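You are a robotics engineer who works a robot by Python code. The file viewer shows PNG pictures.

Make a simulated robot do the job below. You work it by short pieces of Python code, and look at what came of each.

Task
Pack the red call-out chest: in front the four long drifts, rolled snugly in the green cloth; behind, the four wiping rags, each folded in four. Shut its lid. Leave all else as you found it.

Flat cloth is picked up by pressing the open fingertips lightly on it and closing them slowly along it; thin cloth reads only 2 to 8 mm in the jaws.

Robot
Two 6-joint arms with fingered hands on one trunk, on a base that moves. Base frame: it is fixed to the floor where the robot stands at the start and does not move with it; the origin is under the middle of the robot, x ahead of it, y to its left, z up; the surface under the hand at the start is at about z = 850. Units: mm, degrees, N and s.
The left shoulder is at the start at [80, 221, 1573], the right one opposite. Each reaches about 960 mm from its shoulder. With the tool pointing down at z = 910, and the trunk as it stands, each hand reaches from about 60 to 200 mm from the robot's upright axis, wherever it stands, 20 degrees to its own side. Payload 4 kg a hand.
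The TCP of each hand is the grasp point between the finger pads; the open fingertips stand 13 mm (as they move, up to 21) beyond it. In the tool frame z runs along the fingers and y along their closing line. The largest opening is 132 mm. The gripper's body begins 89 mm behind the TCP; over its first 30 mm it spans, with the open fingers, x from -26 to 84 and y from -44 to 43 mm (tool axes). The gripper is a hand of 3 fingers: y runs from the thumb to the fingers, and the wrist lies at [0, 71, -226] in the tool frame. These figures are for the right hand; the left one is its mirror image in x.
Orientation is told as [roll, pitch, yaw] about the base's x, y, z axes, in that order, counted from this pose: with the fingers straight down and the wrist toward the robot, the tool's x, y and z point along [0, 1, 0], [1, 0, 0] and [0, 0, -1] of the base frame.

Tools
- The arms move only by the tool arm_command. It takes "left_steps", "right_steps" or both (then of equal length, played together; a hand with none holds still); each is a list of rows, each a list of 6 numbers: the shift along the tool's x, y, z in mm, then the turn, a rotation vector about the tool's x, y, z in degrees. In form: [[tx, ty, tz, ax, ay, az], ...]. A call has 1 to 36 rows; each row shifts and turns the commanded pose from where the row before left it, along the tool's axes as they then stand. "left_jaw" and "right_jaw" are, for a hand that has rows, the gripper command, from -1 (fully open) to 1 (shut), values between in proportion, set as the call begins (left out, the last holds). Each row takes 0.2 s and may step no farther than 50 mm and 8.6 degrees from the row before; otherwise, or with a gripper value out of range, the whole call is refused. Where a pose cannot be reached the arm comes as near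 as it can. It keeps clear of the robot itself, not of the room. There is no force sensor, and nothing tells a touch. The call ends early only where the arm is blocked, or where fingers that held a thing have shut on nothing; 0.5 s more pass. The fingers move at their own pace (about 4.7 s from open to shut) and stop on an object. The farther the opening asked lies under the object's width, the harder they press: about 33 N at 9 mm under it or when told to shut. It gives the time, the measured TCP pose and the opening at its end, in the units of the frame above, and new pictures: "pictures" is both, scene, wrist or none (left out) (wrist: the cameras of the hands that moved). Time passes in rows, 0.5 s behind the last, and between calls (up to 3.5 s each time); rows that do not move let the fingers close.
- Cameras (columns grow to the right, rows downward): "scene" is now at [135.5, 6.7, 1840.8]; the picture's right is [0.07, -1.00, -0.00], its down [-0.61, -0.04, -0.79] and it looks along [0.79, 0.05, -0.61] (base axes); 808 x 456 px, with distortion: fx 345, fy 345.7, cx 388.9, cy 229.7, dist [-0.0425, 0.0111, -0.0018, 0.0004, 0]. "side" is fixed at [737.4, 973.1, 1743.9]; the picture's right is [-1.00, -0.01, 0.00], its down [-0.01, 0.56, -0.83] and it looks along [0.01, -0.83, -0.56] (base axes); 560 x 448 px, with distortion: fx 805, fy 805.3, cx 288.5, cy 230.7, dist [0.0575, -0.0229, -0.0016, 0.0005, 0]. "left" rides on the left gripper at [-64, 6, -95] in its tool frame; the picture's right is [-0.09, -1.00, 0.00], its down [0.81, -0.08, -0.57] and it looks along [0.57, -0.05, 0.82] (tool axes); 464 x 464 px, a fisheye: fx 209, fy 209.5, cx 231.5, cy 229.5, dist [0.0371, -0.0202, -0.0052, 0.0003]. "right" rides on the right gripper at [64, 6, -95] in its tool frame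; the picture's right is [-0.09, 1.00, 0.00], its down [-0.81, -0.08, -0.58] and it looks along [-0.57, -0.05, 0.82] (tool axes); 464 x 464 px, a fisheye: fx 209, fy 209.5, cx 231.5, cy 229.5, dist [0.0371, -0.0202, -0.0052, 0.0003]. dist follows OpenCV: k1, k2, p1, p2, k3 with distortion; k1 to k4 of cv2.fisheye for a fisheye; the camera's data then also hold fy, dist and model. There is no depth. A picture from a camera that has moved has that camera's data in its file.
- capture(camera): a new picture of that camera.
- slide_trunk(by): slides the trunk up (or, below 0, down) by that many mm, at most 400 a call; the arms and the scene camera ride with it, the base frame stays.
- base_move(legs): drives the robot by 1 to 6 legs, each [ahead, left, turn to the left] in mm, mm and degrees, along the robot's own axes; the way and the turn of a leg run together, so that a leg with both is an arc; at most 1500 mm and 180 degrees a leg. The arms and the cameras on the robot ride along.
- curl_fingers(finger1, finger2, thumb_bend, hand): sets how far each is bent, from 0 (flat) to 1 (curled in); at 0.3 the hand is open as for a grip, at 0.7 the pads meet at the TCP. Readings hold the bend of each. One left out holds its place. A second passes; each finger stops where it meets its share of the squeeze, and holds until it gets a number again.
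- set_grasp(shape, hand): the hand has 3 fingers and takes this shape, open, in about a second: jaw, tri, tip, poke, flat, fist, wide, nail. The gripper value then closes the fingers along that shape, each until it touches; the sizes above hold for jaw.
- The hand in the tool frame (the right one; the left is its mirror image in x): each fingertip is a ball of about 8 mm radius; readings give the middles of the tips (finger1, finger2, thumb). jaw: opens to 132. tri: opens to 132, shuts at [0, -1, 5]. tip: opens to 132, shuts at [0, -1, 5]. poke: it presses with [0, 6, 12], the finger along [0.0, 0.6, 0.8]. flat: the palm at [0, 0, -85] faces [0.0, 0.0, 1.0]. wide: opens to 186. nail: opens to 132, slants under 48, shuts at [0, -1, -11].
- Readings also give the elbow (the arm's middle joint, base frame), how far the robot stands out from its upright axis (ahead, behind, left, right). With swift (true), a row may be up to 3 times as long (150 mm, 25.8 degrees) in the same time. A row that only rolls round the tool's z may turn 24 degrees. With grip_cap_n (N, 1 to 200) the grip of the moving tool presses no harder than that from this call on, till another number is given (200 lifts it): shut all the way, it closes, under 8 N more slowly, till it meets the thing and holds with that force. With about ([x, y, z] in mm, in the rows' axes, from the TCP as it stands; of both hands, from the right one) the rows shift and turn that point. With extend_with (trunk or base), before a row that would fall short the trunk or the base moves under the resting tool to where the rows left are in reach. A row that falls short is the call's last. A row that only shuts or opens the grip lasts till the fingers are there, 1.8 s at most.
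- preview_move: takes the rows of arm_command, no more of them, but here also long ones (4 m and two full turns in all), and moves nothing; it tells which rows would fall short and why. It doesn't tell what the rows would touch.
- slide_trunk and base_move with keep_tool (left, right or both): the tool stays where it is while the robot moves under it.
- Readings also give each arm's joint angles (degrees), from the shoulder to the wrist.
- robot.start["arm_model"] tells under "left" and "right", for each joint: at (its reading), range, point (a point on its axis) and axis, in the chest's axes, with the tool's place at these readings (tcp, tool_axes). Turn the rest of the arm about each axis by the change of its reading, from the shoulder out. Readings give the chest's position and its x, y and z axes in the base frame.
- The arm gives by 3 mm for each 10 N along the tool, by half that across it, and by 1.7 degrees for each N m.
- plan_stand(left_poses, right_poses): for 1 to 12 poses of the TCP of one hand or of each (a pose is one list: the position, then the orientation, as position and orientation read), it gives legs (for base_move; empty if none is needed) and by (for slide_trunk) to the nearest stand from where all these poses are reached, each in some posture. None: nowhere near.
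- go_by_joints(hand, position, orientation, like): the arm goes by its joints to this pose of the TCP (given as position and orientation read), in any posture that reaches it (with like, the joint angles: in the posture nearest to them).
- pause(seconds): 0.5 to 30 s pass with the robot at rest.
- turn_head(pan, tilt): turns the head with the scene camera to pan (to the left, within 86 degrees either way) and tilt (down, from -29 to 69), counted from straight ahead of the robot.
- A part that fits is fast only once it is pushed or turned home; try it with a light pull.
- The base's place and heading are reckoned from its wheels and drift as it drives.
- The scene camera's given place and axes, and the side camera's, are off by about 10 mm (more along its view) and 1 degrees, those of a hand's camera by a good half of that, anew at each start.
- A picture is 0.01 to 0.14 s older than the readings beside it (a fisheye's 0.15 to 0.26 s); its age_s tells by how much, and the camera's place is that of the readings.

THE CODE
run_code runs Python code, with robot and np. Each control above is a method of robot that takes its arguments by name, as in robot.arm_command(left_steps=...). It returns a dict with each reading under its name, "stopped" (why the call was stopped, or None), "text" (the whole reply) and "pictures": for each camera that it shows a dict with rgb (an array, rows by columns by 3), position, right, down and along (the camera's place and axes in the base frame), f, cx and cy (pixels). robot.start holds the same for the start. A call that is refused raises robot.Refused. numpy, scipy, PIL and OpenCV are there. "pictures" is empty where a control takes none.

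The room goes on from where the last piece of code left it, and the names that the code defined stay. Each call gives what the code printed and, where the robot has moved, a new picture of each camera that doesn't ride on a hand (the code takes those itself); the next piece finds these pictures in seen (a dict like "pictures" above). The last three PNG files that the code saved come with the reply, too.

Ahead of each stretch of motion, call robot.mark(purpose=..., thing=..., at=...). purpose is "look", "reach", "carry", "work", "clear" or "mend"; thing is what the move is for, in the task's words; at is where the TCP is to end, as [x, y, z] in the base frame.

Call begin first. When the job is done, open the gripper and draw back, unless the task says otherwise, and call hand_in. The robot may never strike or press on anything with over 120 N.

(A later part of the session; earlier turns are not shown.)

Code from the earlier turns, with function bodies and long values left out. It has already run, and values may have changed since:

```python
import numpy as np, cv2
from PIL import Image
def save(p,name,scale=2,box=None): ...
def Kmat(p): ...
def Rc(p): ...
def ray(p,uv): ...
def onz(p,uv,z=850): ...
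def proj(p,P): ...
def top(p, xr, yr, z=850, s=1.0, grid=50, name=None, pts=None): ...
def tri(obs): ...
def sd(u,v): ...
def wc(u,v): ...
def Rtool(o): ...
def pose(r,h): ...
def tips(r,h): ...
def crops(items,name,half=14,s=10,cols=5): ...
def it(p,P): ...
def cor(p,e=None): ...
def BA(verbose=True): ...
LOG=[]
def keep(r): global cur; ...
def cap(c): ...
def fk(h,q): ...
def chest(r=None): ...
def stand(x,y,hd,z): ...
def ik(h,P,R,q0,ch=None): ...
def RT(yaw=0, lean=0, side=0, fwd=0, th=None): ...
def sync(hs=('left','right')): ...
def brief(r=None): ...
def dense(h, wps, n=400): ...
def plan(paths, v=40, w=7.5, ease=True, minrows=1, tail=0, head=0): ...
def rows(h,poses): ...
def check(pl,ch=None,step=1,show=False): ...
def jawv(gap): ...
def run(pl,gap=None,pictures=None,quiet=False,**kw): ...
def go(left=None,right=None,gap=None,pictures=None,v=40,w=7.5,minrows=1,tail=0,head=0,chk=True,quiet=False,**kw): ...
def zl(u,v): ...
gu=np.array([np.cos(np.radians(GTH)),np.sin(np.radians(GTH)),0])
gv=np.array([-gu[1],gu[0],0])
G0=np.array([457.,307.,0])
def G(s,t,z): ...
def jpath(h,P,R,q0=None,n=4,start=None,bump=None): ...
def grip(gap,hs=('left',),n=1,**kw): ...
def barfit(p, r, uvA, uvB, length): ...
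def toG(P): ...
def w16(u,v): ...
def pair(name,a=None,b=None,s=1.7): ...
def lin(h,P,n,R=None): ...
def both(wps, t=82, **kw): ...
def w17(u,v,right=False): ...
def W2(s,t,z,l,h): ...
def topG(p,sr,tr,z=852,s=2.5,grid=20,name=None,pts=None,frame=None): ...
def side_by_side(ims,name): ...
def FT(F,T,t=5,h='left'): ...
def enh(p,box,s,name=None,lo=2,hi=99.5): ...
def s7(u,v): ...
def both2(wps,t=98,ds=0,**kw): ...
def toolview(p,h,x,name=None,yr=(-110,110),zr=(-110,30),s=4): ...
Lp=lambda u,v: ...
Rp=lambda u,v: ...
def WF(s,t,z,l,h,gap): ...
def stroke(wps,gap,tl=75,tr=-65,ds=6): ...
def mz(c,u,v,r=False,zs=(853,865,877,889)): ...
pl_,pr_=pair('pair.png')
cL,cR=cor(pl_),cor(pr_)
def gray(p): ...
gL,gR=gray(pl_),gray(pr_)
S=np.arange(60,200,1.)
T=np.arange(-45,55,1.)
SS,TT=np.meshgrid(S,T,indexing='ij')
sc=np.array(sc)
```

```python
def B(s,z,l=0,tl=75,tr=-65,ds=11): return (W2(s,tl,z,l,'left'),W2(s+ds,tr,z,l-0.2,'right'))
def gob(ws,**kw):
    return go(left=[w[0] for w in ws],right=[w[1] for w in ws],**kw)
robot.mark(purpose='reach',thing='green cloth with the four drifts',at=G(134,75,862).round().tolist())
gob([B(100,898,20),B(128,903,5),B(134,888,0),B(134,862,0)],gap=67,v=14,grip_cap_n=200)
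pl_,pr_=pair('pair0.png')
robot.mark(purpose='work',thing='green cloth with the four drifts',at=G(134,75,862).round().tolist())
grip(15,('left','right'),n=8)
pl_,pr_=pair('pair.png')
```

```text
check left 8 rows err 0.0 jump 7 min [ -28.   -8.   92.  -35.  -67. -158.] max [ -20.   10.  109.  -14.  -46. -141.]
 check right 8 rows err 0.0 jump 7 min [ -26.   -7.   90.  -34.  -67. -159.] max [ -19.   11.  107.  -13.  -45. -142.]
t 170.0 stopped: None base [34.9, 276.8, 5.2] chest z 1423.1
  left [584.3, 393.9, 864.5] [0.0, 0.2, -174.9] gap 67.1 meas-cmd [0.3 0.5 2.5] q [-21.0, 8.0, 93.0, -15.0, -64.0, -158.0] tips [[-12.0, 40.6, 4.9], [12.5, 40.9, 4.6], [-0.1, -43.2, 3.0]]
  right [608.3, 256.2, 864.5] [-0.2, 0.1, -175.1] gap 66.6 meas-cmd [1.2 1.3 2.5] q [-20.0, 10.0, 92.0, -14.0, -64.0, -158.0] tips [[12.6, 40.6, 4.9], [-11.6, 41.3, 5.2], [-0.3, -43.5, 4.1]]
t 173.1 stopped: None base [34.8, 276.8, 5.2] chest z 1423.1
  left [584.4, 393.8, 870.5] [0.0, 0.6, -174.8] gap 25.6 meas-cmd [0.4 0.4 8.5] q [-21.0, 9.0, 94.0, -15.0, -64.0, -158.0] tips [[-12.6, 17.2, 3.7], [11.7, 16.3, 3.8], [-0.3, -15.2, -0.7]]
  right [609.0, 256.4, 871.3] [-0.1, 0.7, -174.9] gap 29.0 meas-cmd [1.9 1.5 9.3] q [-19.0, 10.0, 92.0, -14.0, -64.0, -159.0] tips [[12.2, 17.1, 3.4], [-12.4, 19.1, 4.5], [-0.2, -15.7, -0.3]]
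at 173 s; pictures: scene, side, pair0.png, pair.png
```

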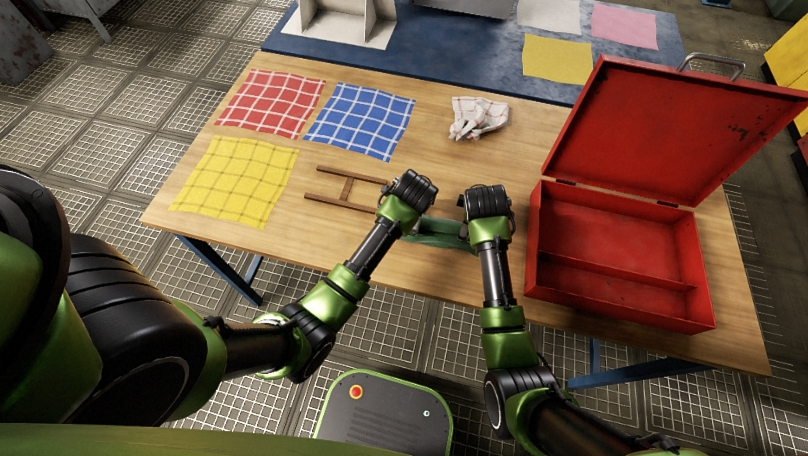

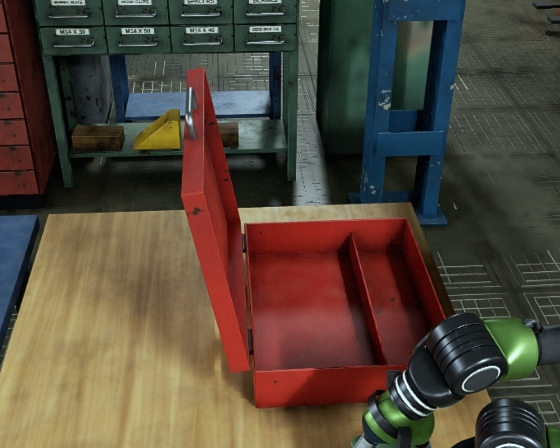

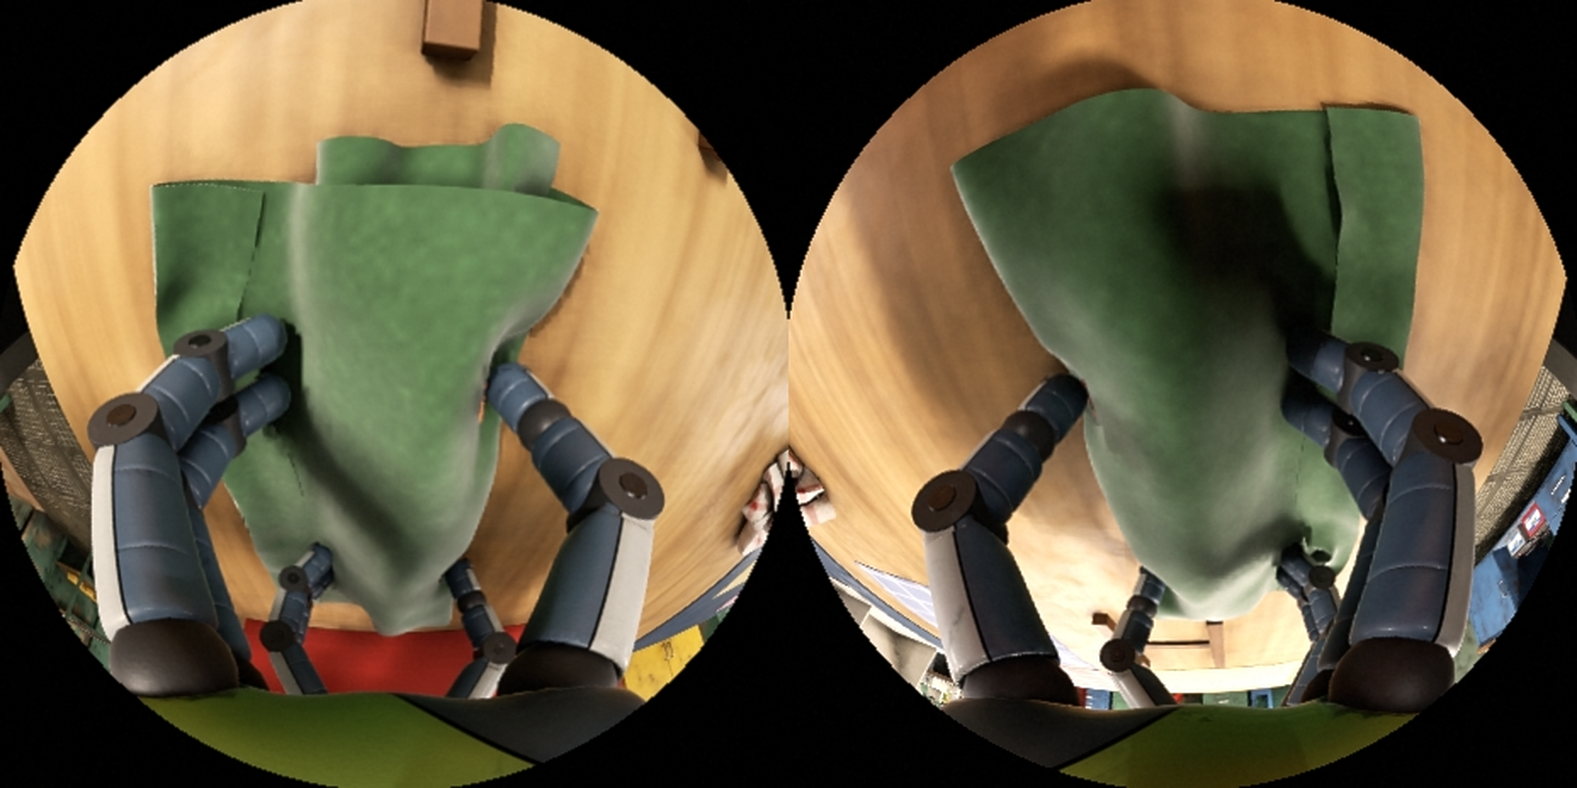

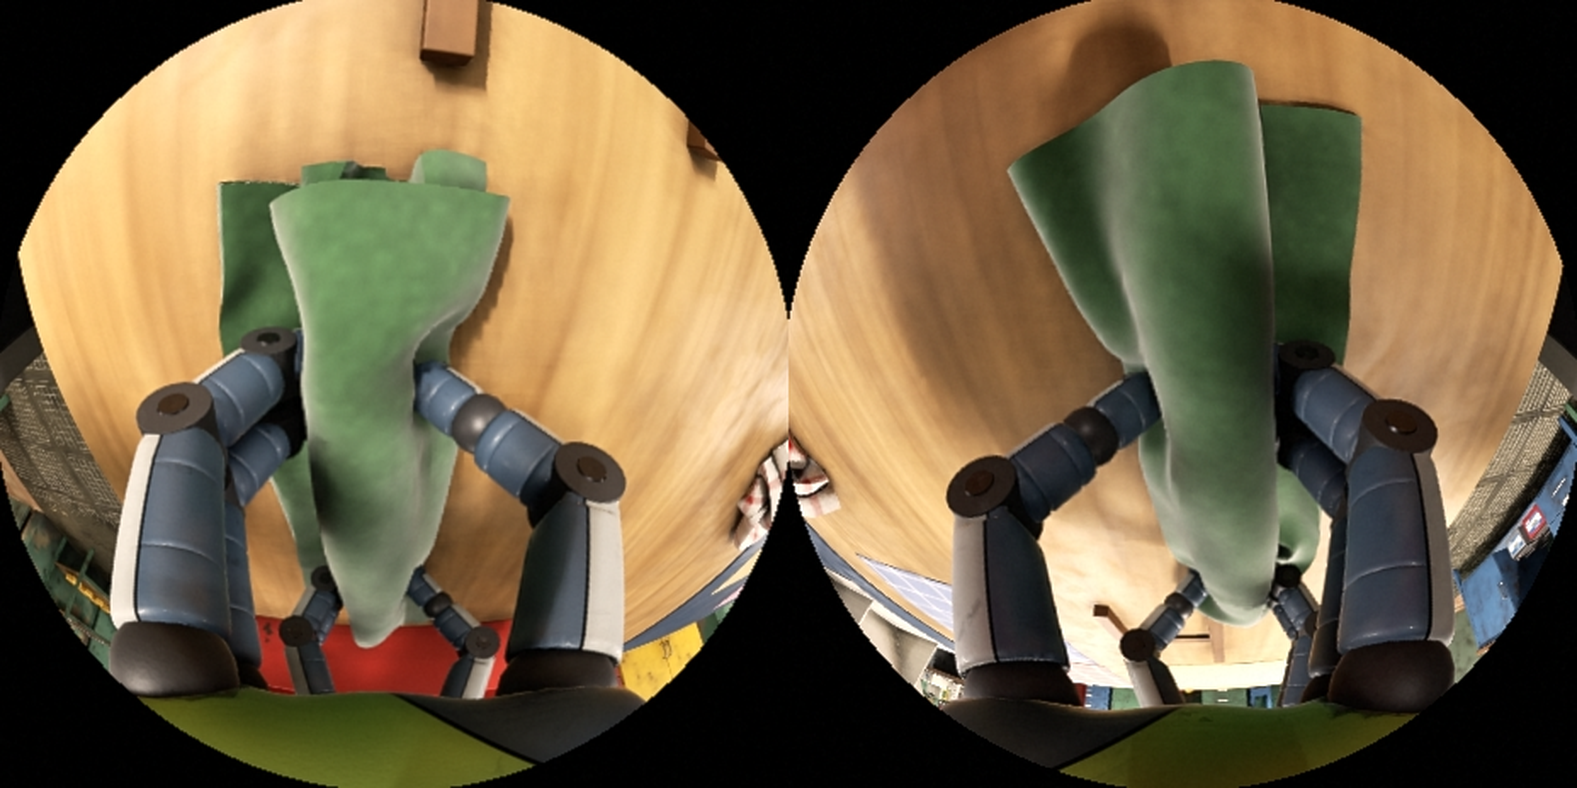

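```python
cL,cR=cor(pl_),cor(pr_)
for n,a in [('front end',(508,198)),('front a',(490,270)),('front b',(452,335)),('front c',(455,430)),('front d',(443,500)),('front e',(430,555)),('rear',(305,420)),('rear2',(320,540)),('rear end',(271,205)),('inner rear',(303,168)),('inner front',(486,165))]:
    print(n,mz(cL,*a,zs=(853,861,870,885,900)))
for n,a in [('front end',(1008,170)),('front a',(1055,280)),('front b',(1100,345)),('front c',(1140,440)),('front d',(1150,500)),('rear',(1273,280)),('rear2',(1277,500))]:
    print(n,mz(cR,*a,True,zs=(853,861,870,885,900)))
for h in('left','right'): print(h,toG(tips(cur,h)).round(1))
save(pl_,'L.png',4.5,(110,70,330,400)); save(pr_,'R.png',4.5,(115,25,350,400))
a=toolview(pr_,'left',0,s=5,yr=(-80,80),zr=(-70,30)); b=toolview(pl_,'right',0,s=5,yr=(-80,80),zr=(-70,30))
side_by_side([a,b],'tv.png')
```

```text
front end [[165.0, 136.0], [163.0, 136.0], [160.0, 136.0], [155.0, 137.0], [150.0, 137.0]]
front a [[164.0, 111.0], [161.0, 113.0], [159.0, 116.0], [154.0, 119.0], [149.0, 123.0]]
front b [[155.0, 86.0], [154.0, 90.0], [151.0, 95.0], [148.0, 102.0], [144.0, 109.0]]
front c [[165.0, 43.0], [162.0, 50.0], [160.0, 58.0], [155.0, 71.0], [150.0, 84.0]]
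front d [[169.0, -5.0], [166.0, 5.0], [163.0, 17.0], [158.0, 36.0], [152.0, 56.0]]
front e [[172.0, -64.0], [169.0, -49.0], [166.0, -33.0], [160.0, -6.0], [154.0, 22.0]]
rear [[102.0, 43.0], [104.0, 50.0], [106.0, 57.0], [110.0, 70.0], [113.0, 83.0]]
rear2 [[104.0, -52.0], [105.0, -38.0], [108.0, -23.0], [111.0, 3.0], [114.0, 29.0]]
rear end [[93.0, 127.0], [96.0, 128.0], [99.0, 129.0], [103.0, 130.0], [108.0, 132.0]]
inner rear [[103.0, 138.0], [105.0, 138.0], [107.0, 138.0], [110.0, 139.0], [114.0, 139.0]]
inner front [[157.0, 144.0], [155.0, 144.0], [152.0, 144.0], [149.0, 143.0], [145.0, 142.0]]
front end [[196.0, -138.0], [192.0, -137.0], [187.0, -137.0], [180.0, -135.0], [172.0, -134.0]]
front a [[187.0, -98.0], [184.0, -101.0], [180.0, -103.0], [174.0, -107.0], [167.0, -111.0]]
front b [[176.0, -72.0], [174.0, -76.0], [171.0, -81.0], [166.0, -88.0], [161.0, -96.0]]
front c [[169.0, -25.0], [167.0, -33.0], [165.0, -41.0], [161.0, -55.0], [157.0, -69.0]]
front d [[171.0, 17.0], [169.0, 7.0], [166.0, -5.0], [162.0, -25.0], [158.0, -44.0]]
rear [[115.0, -92.0], [117.0, -94.0], [119.0, -97.0], [122.0, -102.0], [126.0, -107.0]]
rear2 [[105.0, 23.0], [108.0, 13.0], [111.0, 0.0], [115.0, -20.0], [120.0, -40.0]]
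left [[117.3  87.9 866.6]
 [118.3  63.6 866.5]
 [149.7  75.7 871.4]]
right [[130.  -75.9 867.7]
 [127.9 -51.3 866.6]
 [162.7 -63.4 871.8]]
at 173 s; pictures: L.png, R.png, tv.png
```

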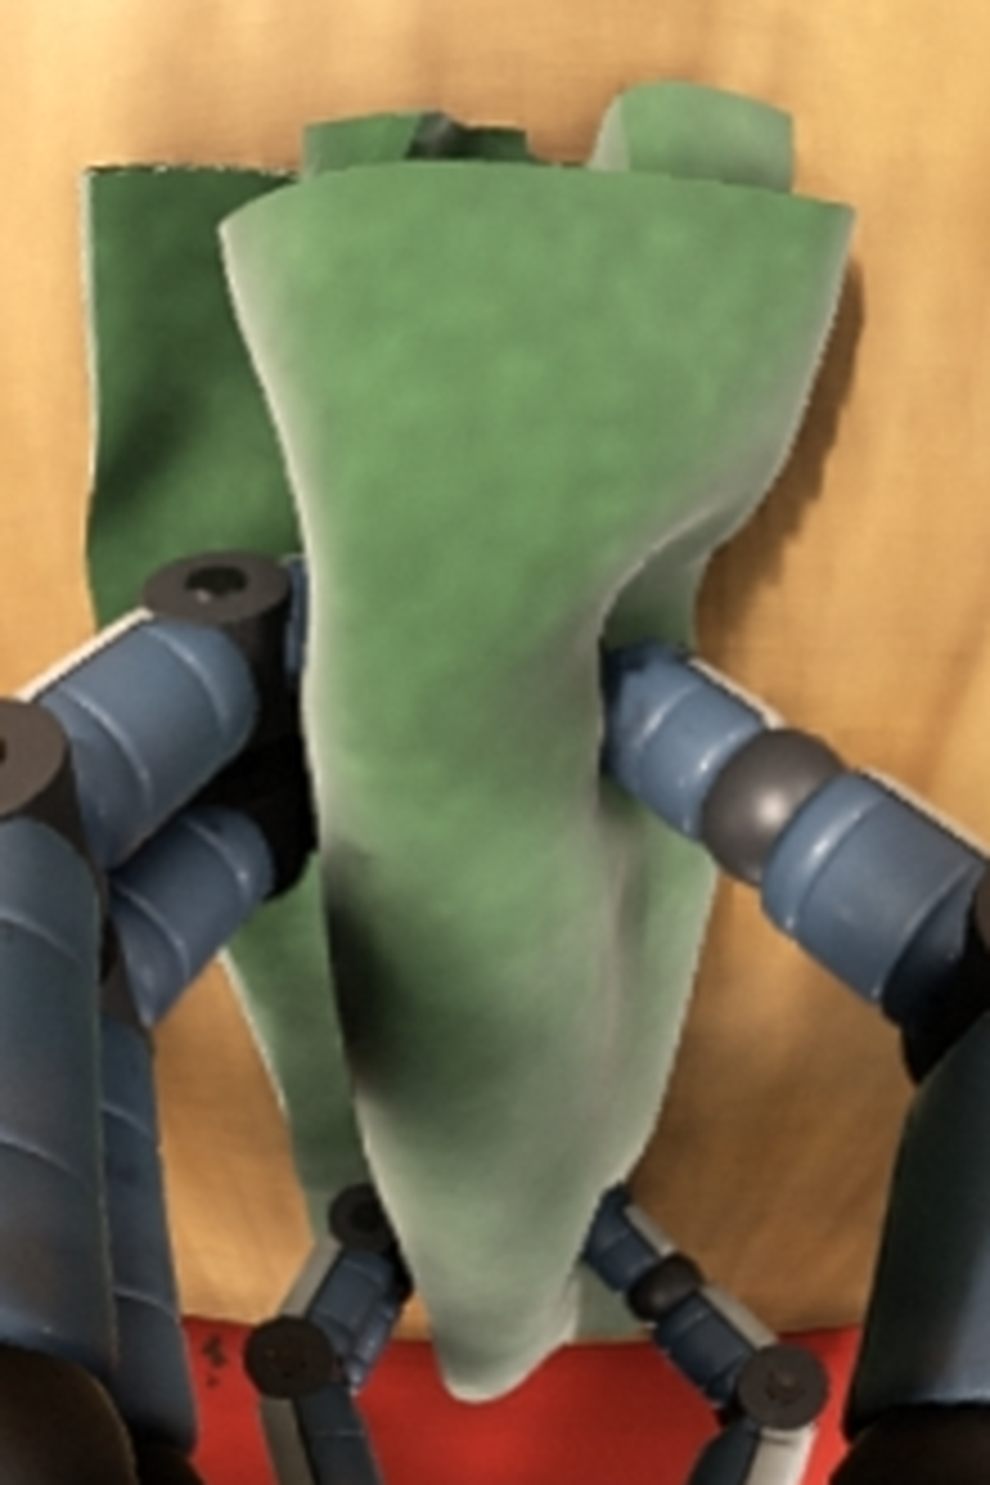

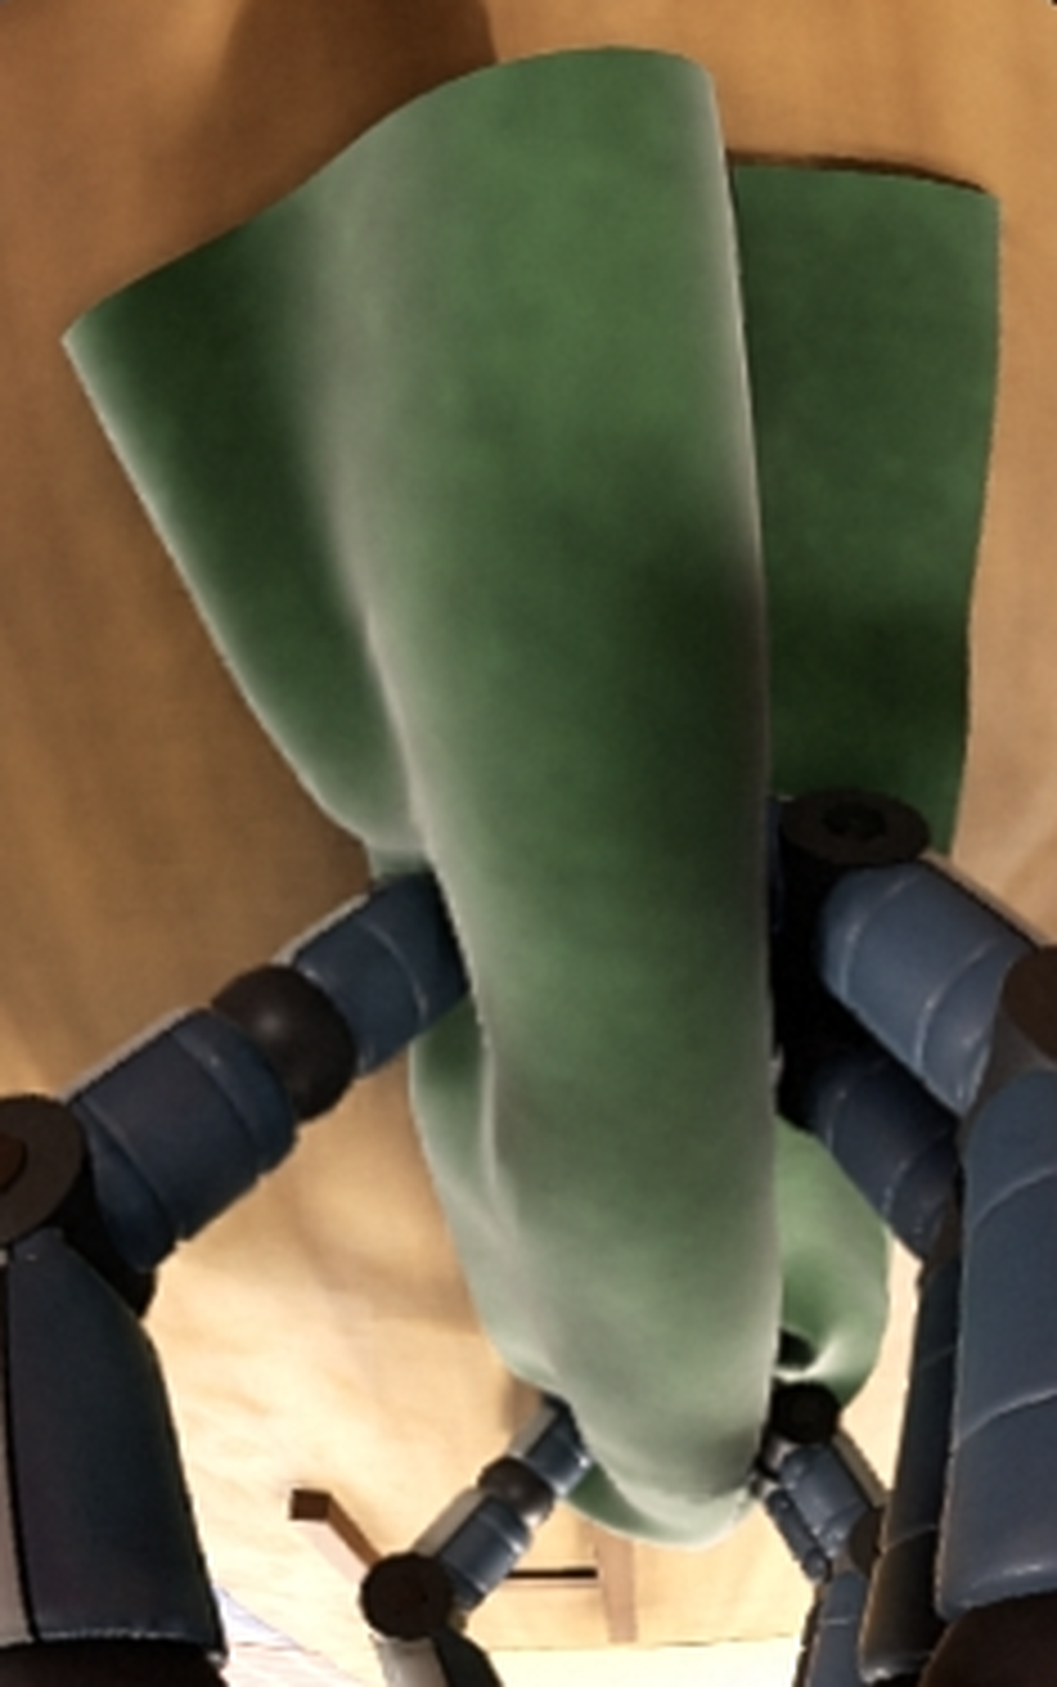

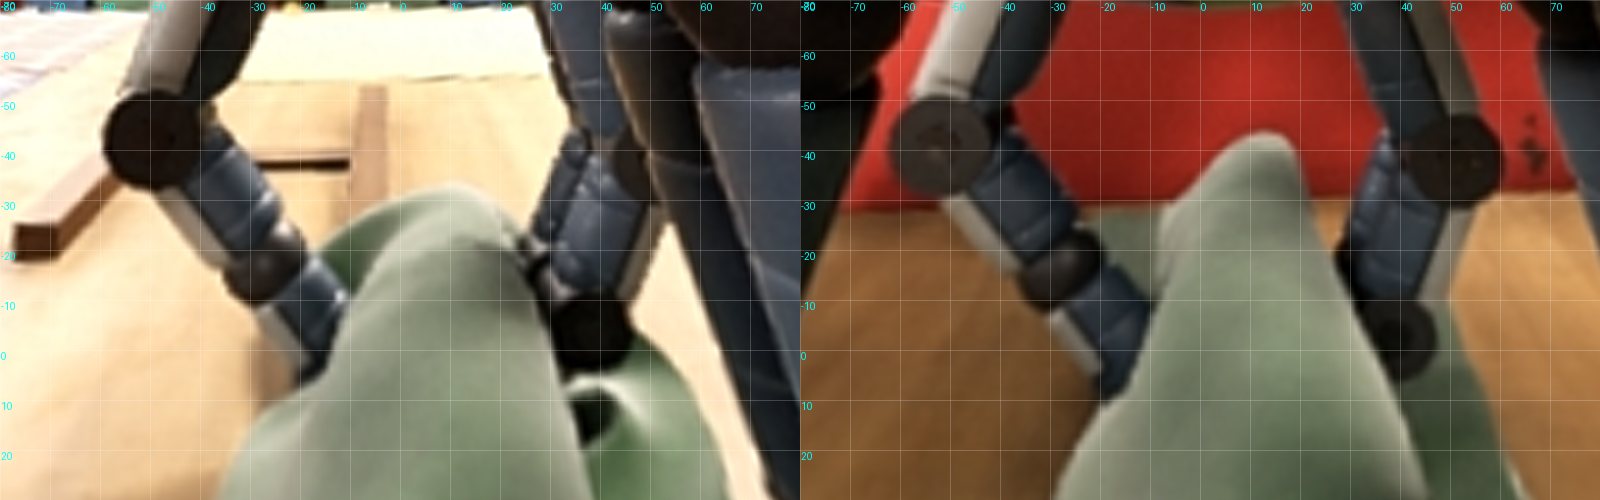

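```python
robot.mark(purpose='work',thing='green cloth with the four drifts',at=G(138,75,892).round().tolist())
gob([B(134,872,0),B(138,892,0)],gap=0,v=6,tail=2)
pl_,pr_=pair('pair.png')
```

```text
check left 9 rows err 0.0 jump 2 min [ -20.   10.   91.  -14.  -68. -159.] max [ -20.   11.   95.  -14.  -64. -158.]
 check right 9 rows err 0.0 jump 2 min [ -19.   11.   90.  -14.  -67. -160.] max [ -19.   12.   93.  -13.  -63. -159.]
t 175.8 stopped: None base [34.8, 276.8, 5.2] chest z 1422.9
  left [588.4, 394.5, 891.9] [-0.1, 0.1, -175.0] gap 11.3 meas-cmd [ 0.5  0.8 -0.1] q [-21.0, 9.0, 97.0, -14.0, -68.0, -159.0] tips [[-12.0, 6.5, 1.6], [12.1, 9.1, 3.7], [0.1, -4.6, -0.3]]
  right [612.0, 255.8, 890.9] [-0.1, 0.1, -174.8] gap 17.2 meas-cmd [ 0.9  0.6 -1.1] q [-19.0, 11.0, 95.0, -13.0, -68.0, -160.0] tips [[11.8, 8.2, 3.6], [-12.1, 13.9, 3.6], [0.2, -9.9, 0.0]]
at 176 s; pictures: scene, side, pair.png
```

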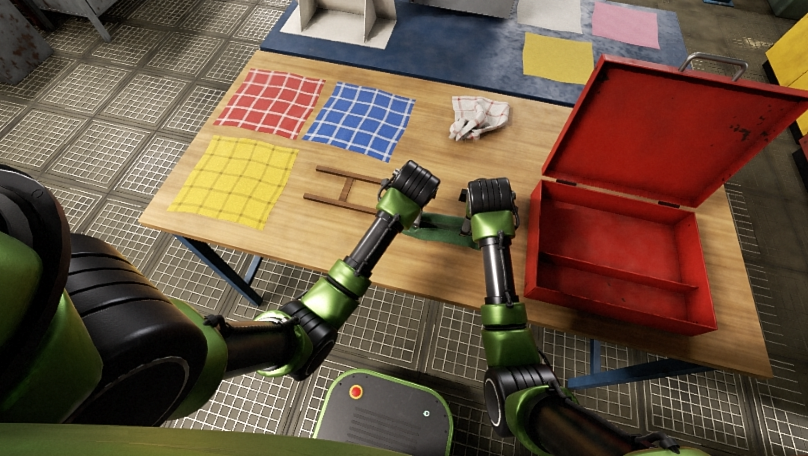

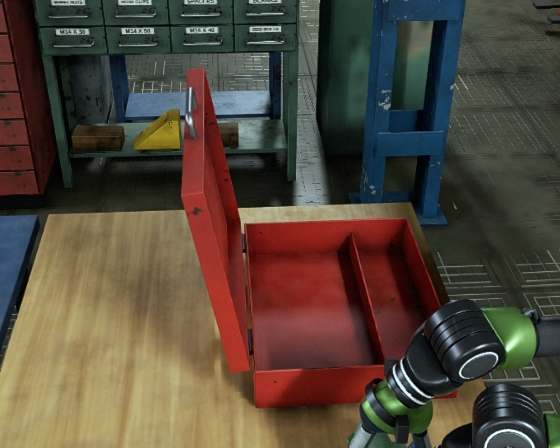

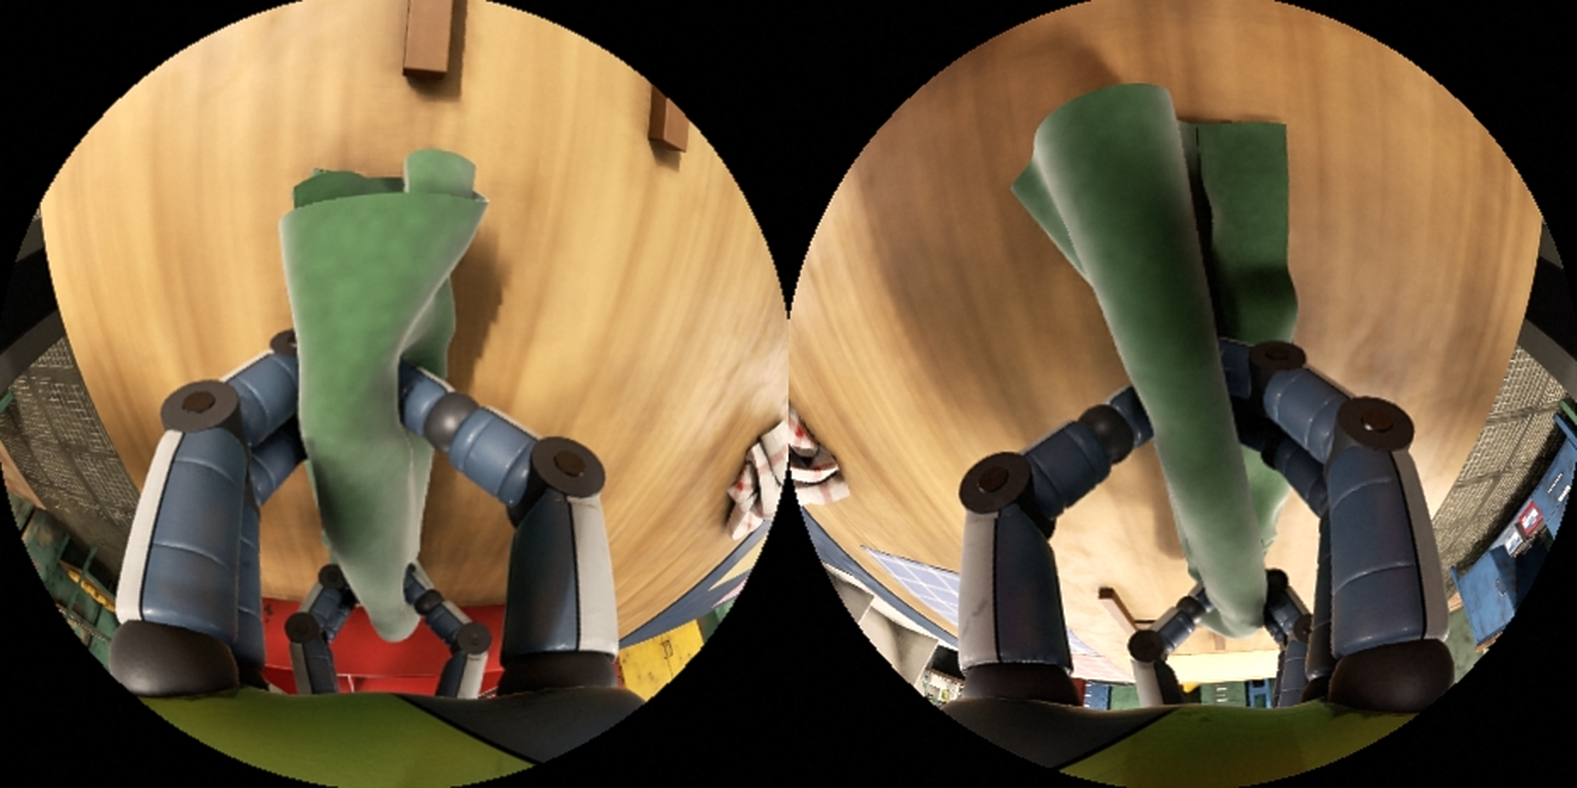

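```python
save(pl_,'L.png',4.5,(110,70,330,400)); save(pr_,'R.png',4.5,(115,25,350,400))
a=toolview(pr_,'left',0,s=4,yr=(-80,80),zr=(-70,50)); b=toolview(pl_,'right',0,s=4,yr=(-80,80),zr=(-70,50))
c=Image.fromarray(seen['scene']['rgb']).crop((380,195,520,265)).resize((1280,640),Image.LANCZOS)
O=Image.new('RGB',(1280,1120)); O.paste(a,(0,0)); O.paste(b,(640,0)); O.paste(c,(0,480)); O.save('tv.png')
print([ (l['time'],l['left_position'],l['right_position']) for l in LOG[-3:]])
print(cur['text'][:1500])
```

```text
[(170.0, [584.3, 393.9, 864.5], [608.3, 256.2, 864.5]), (173.1, [584.4, 393.8, 870.5], [609.0, 256.4, 871.3]), (175.8, [588.4, 394.5, 891.9], [612.0, 255.8, 890.9])]
time: 175.8
left_position: [588.4, 394.5, 891.9]
left_orientation: [-0.1, 0.1, -175.0]
left_finger_gap: 11.3
left_shape: jaw
left_bend: [0.71, 0.69, 0.68]
left_fingertips: [[-12.0, 6.5, 1.6], [12.1, 9.1, 3.7], [0.1, -4.6, -0.3]]
left_joint angles: [-20.6, 9.4, 0.0, 96.9, -14.2, -68.5, -158.9]
left_elbow: [188.0, 478.0, 1059.0]
right_position: [612.0, 255.8, 890.9]
right_orientation: [-0.1, 0.1, -174.8]
right_finger_gap: 17.2
right_shape: jaw
right_bend: [0.71, 0.67, 0.66]
right_fingertips: [[11.8, 8.2, 3.6], [-12.1, 13.9, 3.6], [0.2, -9.9, 0.0]]
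right_joint angles: [-19.3, 10.7, 0.0, 95.1, -13.3, -67.7, -159.9]
right_elbow: [229.0, 108.0, 1062.0]
left joints allow a turn about the tool's z of: [10.0, -50.0]
right joints allow a turn about the tool's z of: [90.0, -10.0]
trunk travel left (down, up): [-676.0, 164.0]
robot x, y, heading: [34.8, 276.8, 5.2]
stands out: [640.0, 290.0, 310.0, 310.0]
chest position: [36.6, 277.1, 1422.9]
chest axes: [[0.996, 0.0898, -0.0029], [-0.0898, 0.996, 0.0], [0.0029, 0.0002, 1.0]]
head pan, tilt: [15.0, 62.0]
at 176 s; pictures: L.png, R.png, tv.png
```

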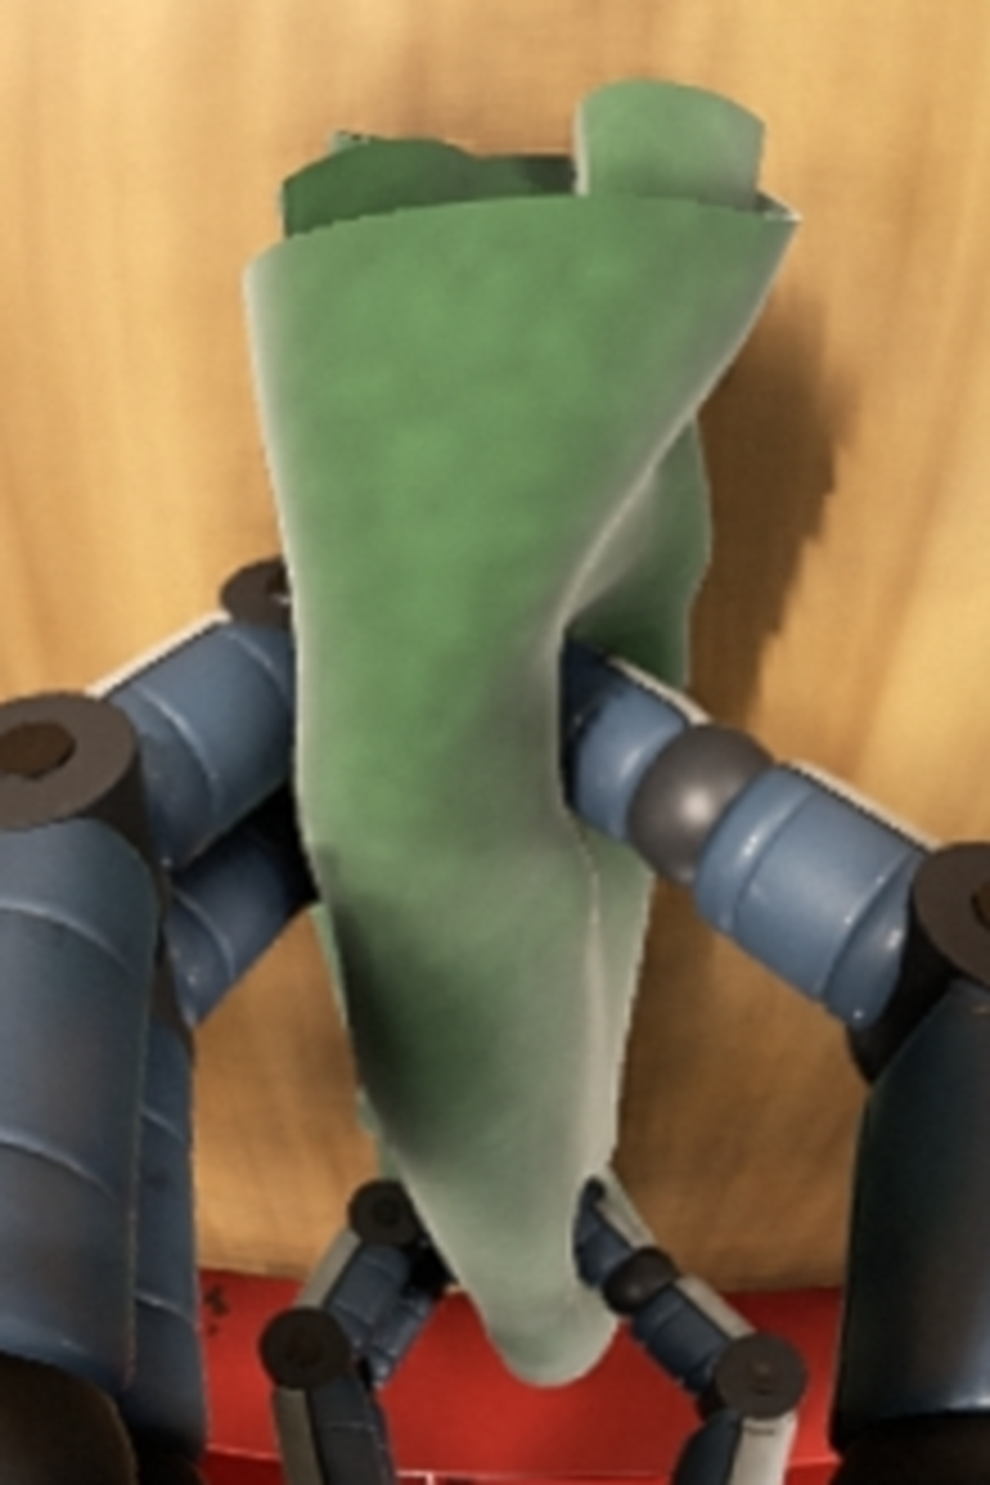

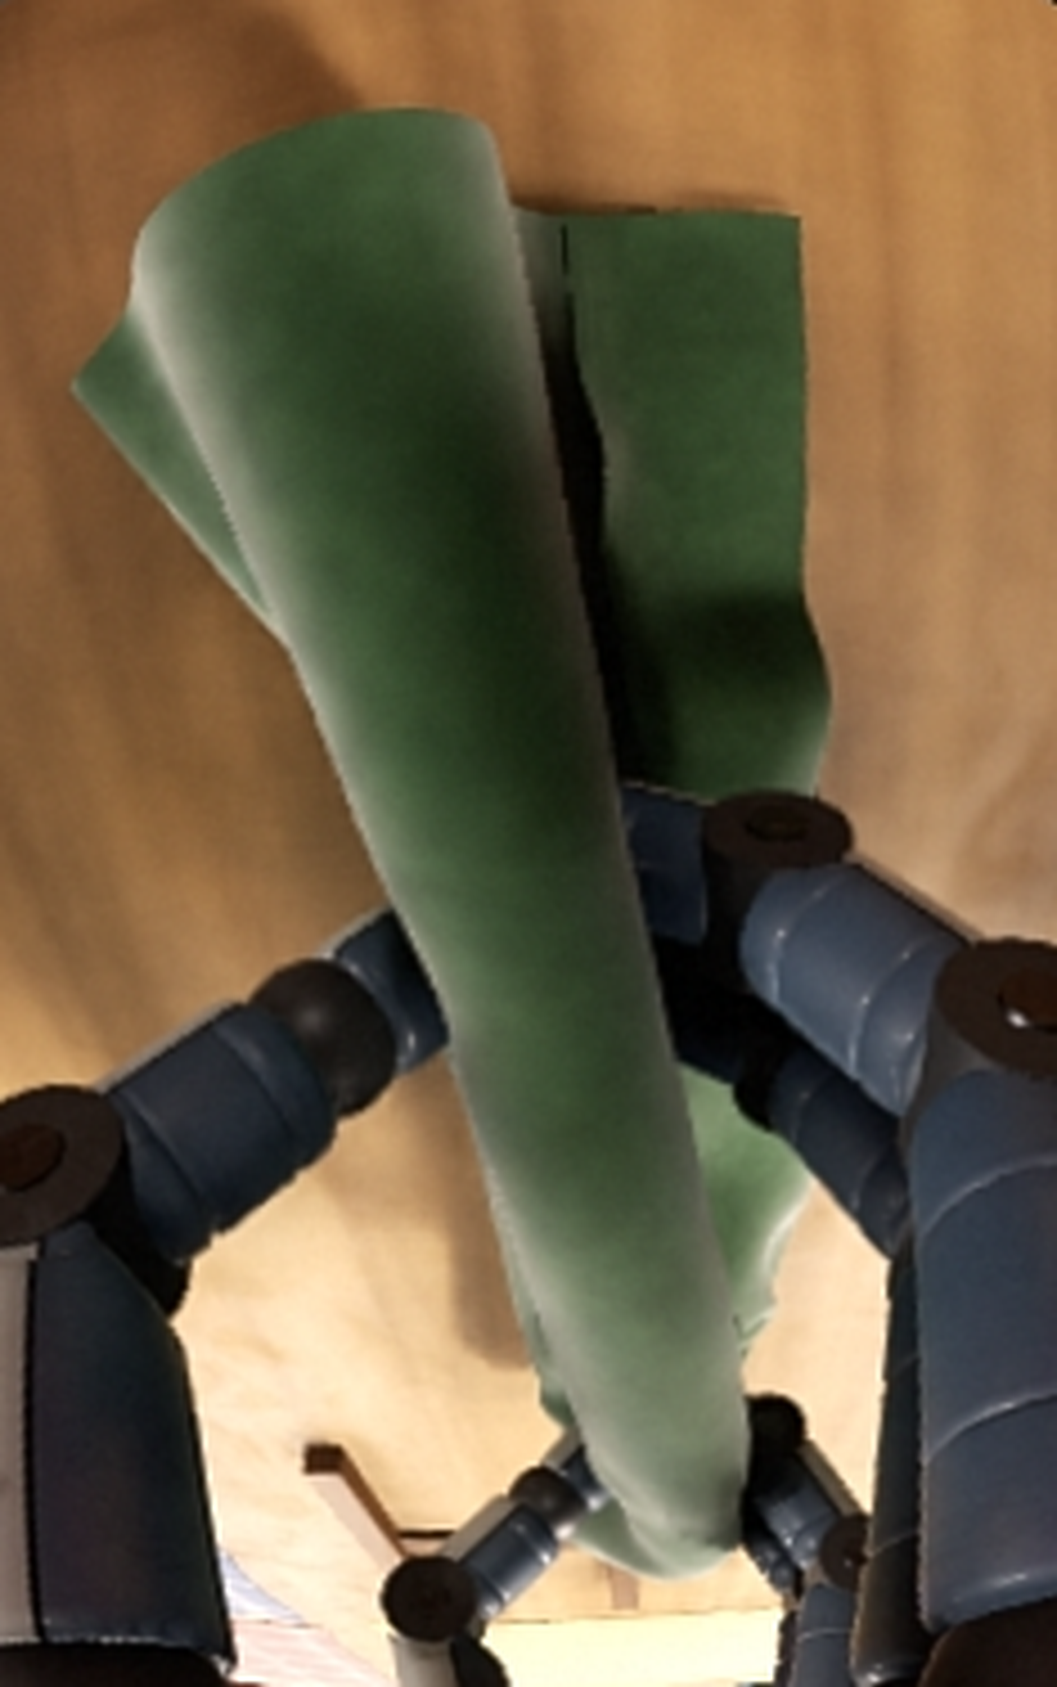

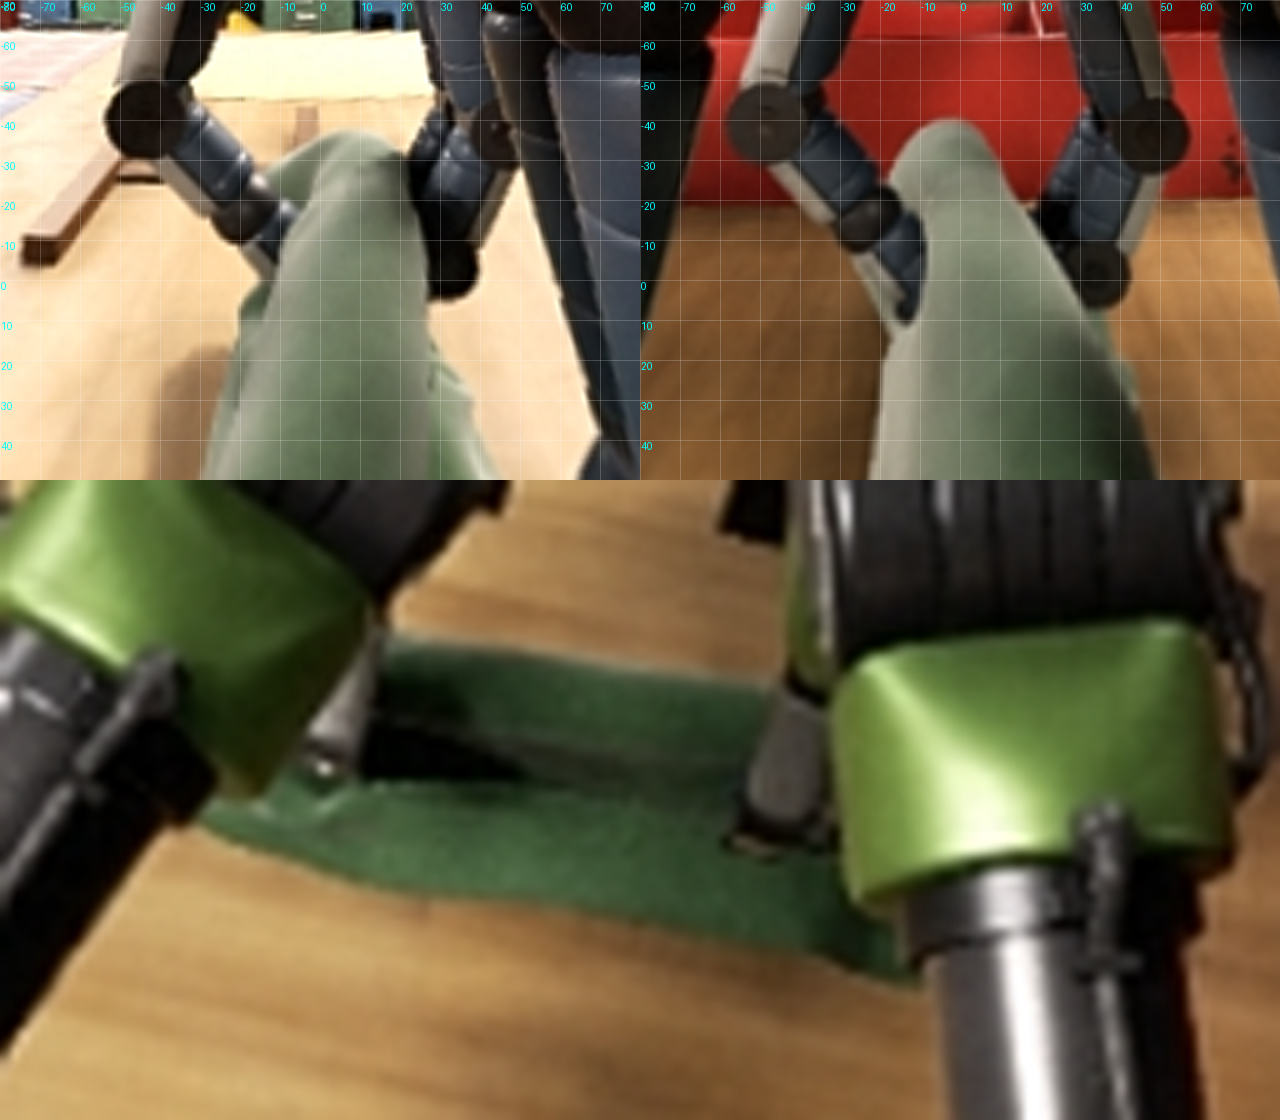

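```python
cL,cR=cor(pl_),cor(pr_)
Lp=lambda u,v:np.array([u/4.5+110-.4,v/4.5+70-.4]); Rp=lambda u,v:np.array([u/4.5+115-.4,v/4.5+25-.4])
for a,b in [((712,545),(540,1395)),((700,430),(560,1420)),((800,217),(560,1530))]:
    P,e=tri([(cL,Lp(*a)),(cR,Rp(*b))]); print(toG(P).round(1),e)
print([toG(onz(cL,Lp(712,545),z))[0].round() for z in(855,865,875)])
print([toG(onz(cR,Rp(540,1395),z))[0].round() for z in(855,865,875)])
for l in LOG[-40:]:
    print(l['time'],l['left_position'][2],l['right_position'][2],l['left_finger_gap'],l['right_finger_gap'])
```

```text
[159.8  91.1 874.7] [array([0.2, 0. ]), array([ 0.1, -0. ])]
[155.7 106.4 874.9] [array([0.2, 0. ]), array([ 0.1, -0. ])]
[157.6 134.9 896.5] [array([0.3, 0.1]), array([ 0.1, -0. ])]
[array([164.,  83., 855.]), array([162.,  87., 865.]), array([160.,  91., 875.])]
[array([163., 131., 855.]), array([161., 111., 865.]), array([160.,  91., 875.])]
77.0 903.2 902.9 0.0 0.0
80.0 877.6 881.2 0.0 0.0
82.5 868.9 870.4 0.0 0.0
85.6 867.4 867.9 0.0 0.0
87.9 868.3 867.8 0.0 0.0
89.5 871.9 871.7 17.9 15.1
91.3 905.2 904.9 17.2 18.1
94.6 895.2 919.7 90.3 18.1
96.0 866.9 919.8 90.3 18.1
97.9 868.8 919.7 61.9 18.1
100.1 877.6 919.9 34.7 18.1
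103.4 880.2 919.8 97.0 18.1
104.6 864.9 919.8 97.0 18.1
107.4 865.0 919.7 30.8 18.1
114.6 868.2 919.9 56.7 18.1
116.1 880.6 919.8 74.8 18.1
118.6 890.3 889.8 26.5 25.8
120.1 864.5 864.7 26.5 26.0
122.2 865.4 861.7 0.0 0.0
126.2 862.4 871.2 0.0 33.7
127.5 862.6 864.8 0.0 31.4
130.1 862.6 860.6 0.0 0.0
135.4 885.2 884.8 36.7 37.5
136.9 864.8 864.6 37.2 37.9
141.4 865.6 865.5 0.0 0.0
143.9 947.7 947.0 0.0 0.0
145.6 982.5 981.6 0.0 0.0
147.1 1013.2 1012.4 0.0 0.0
149.6 972.3 971.1 0.0 0.0
153.1 915.1 913.5 0.0 0.0
154.7 869.0 868.3 0.0 0.0
156.3 870.5 869.3 25.9 25.2
158.1 925.2 924.0 59.5 59.6
160.3 884.8 883.8 70.1 71.1
163.1 904.7 904.4 70.7 72.0
165.7 879.0 879.2 70.1 69.9
167.8 881.4 882.6 70.7 72.0
170.0 864.5 864.5 67.1 66.6
173.1 870.5 871.3 25.6 29.0
175.8 891.9 890.9 11.3 17.2
at 176 s; pictures: none, as the robot has not moved
```

```python
robot.mark(purpose='work',thing='green cloth with the four drifts',at=G(112,67,945).round().tolist())
gob([B(130,920,0,71,-69,8),B(112,945,-8,67,-73,4)],v=11,tail=2)
pl_,pr_=pair('pair.png')
ps=cap('scene'); save(ps,'s.png',8,(380,195,520,285))
```

```text
check left 9 rows err 0.0 jump 4 min [ -21.   10.   97.  -14.  -85. -161.] max [ -21.   14.  101.  -11.  -69. -159.]
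 check right 9 rows err 0.0 jump 4 min [ -19.   11.   95.  -13.  -85. -163.] max [ -18.   13.  102.  -10.  -69. -160.]
t 178.1 stopped: None base [34.8, 276.8, 5.2] chest z 1422.9
  left [562.4, 384.5, 945.3] [-0.1, -7.8, -175.0] gap 10.9 meas-cmd [-0.3  1.   0.3] q [-21.0, 13.0, 103.0, -11.0, -85.0, -161.0] tips [[-12.0, 6.5, 1.6], [12.6, 11.6, 4.6], [0.1, -4.6, -0.3]]
  right [579.4, 244.6, 942.7] [0.0, -8.1, -174.7] gap 12.5 meas-cmd [ 0.5  0.2 -2.3] q [-18.0, 12.0, 103.0, -10.0, -85.0, -164.0] tips [[12.2, 7.9, 3.2], [-12.1, 11.2, 4.5], [0.1, -9.5, 0.3]]
at 180 s; pictures: scene, side, pair.png, s.png
```

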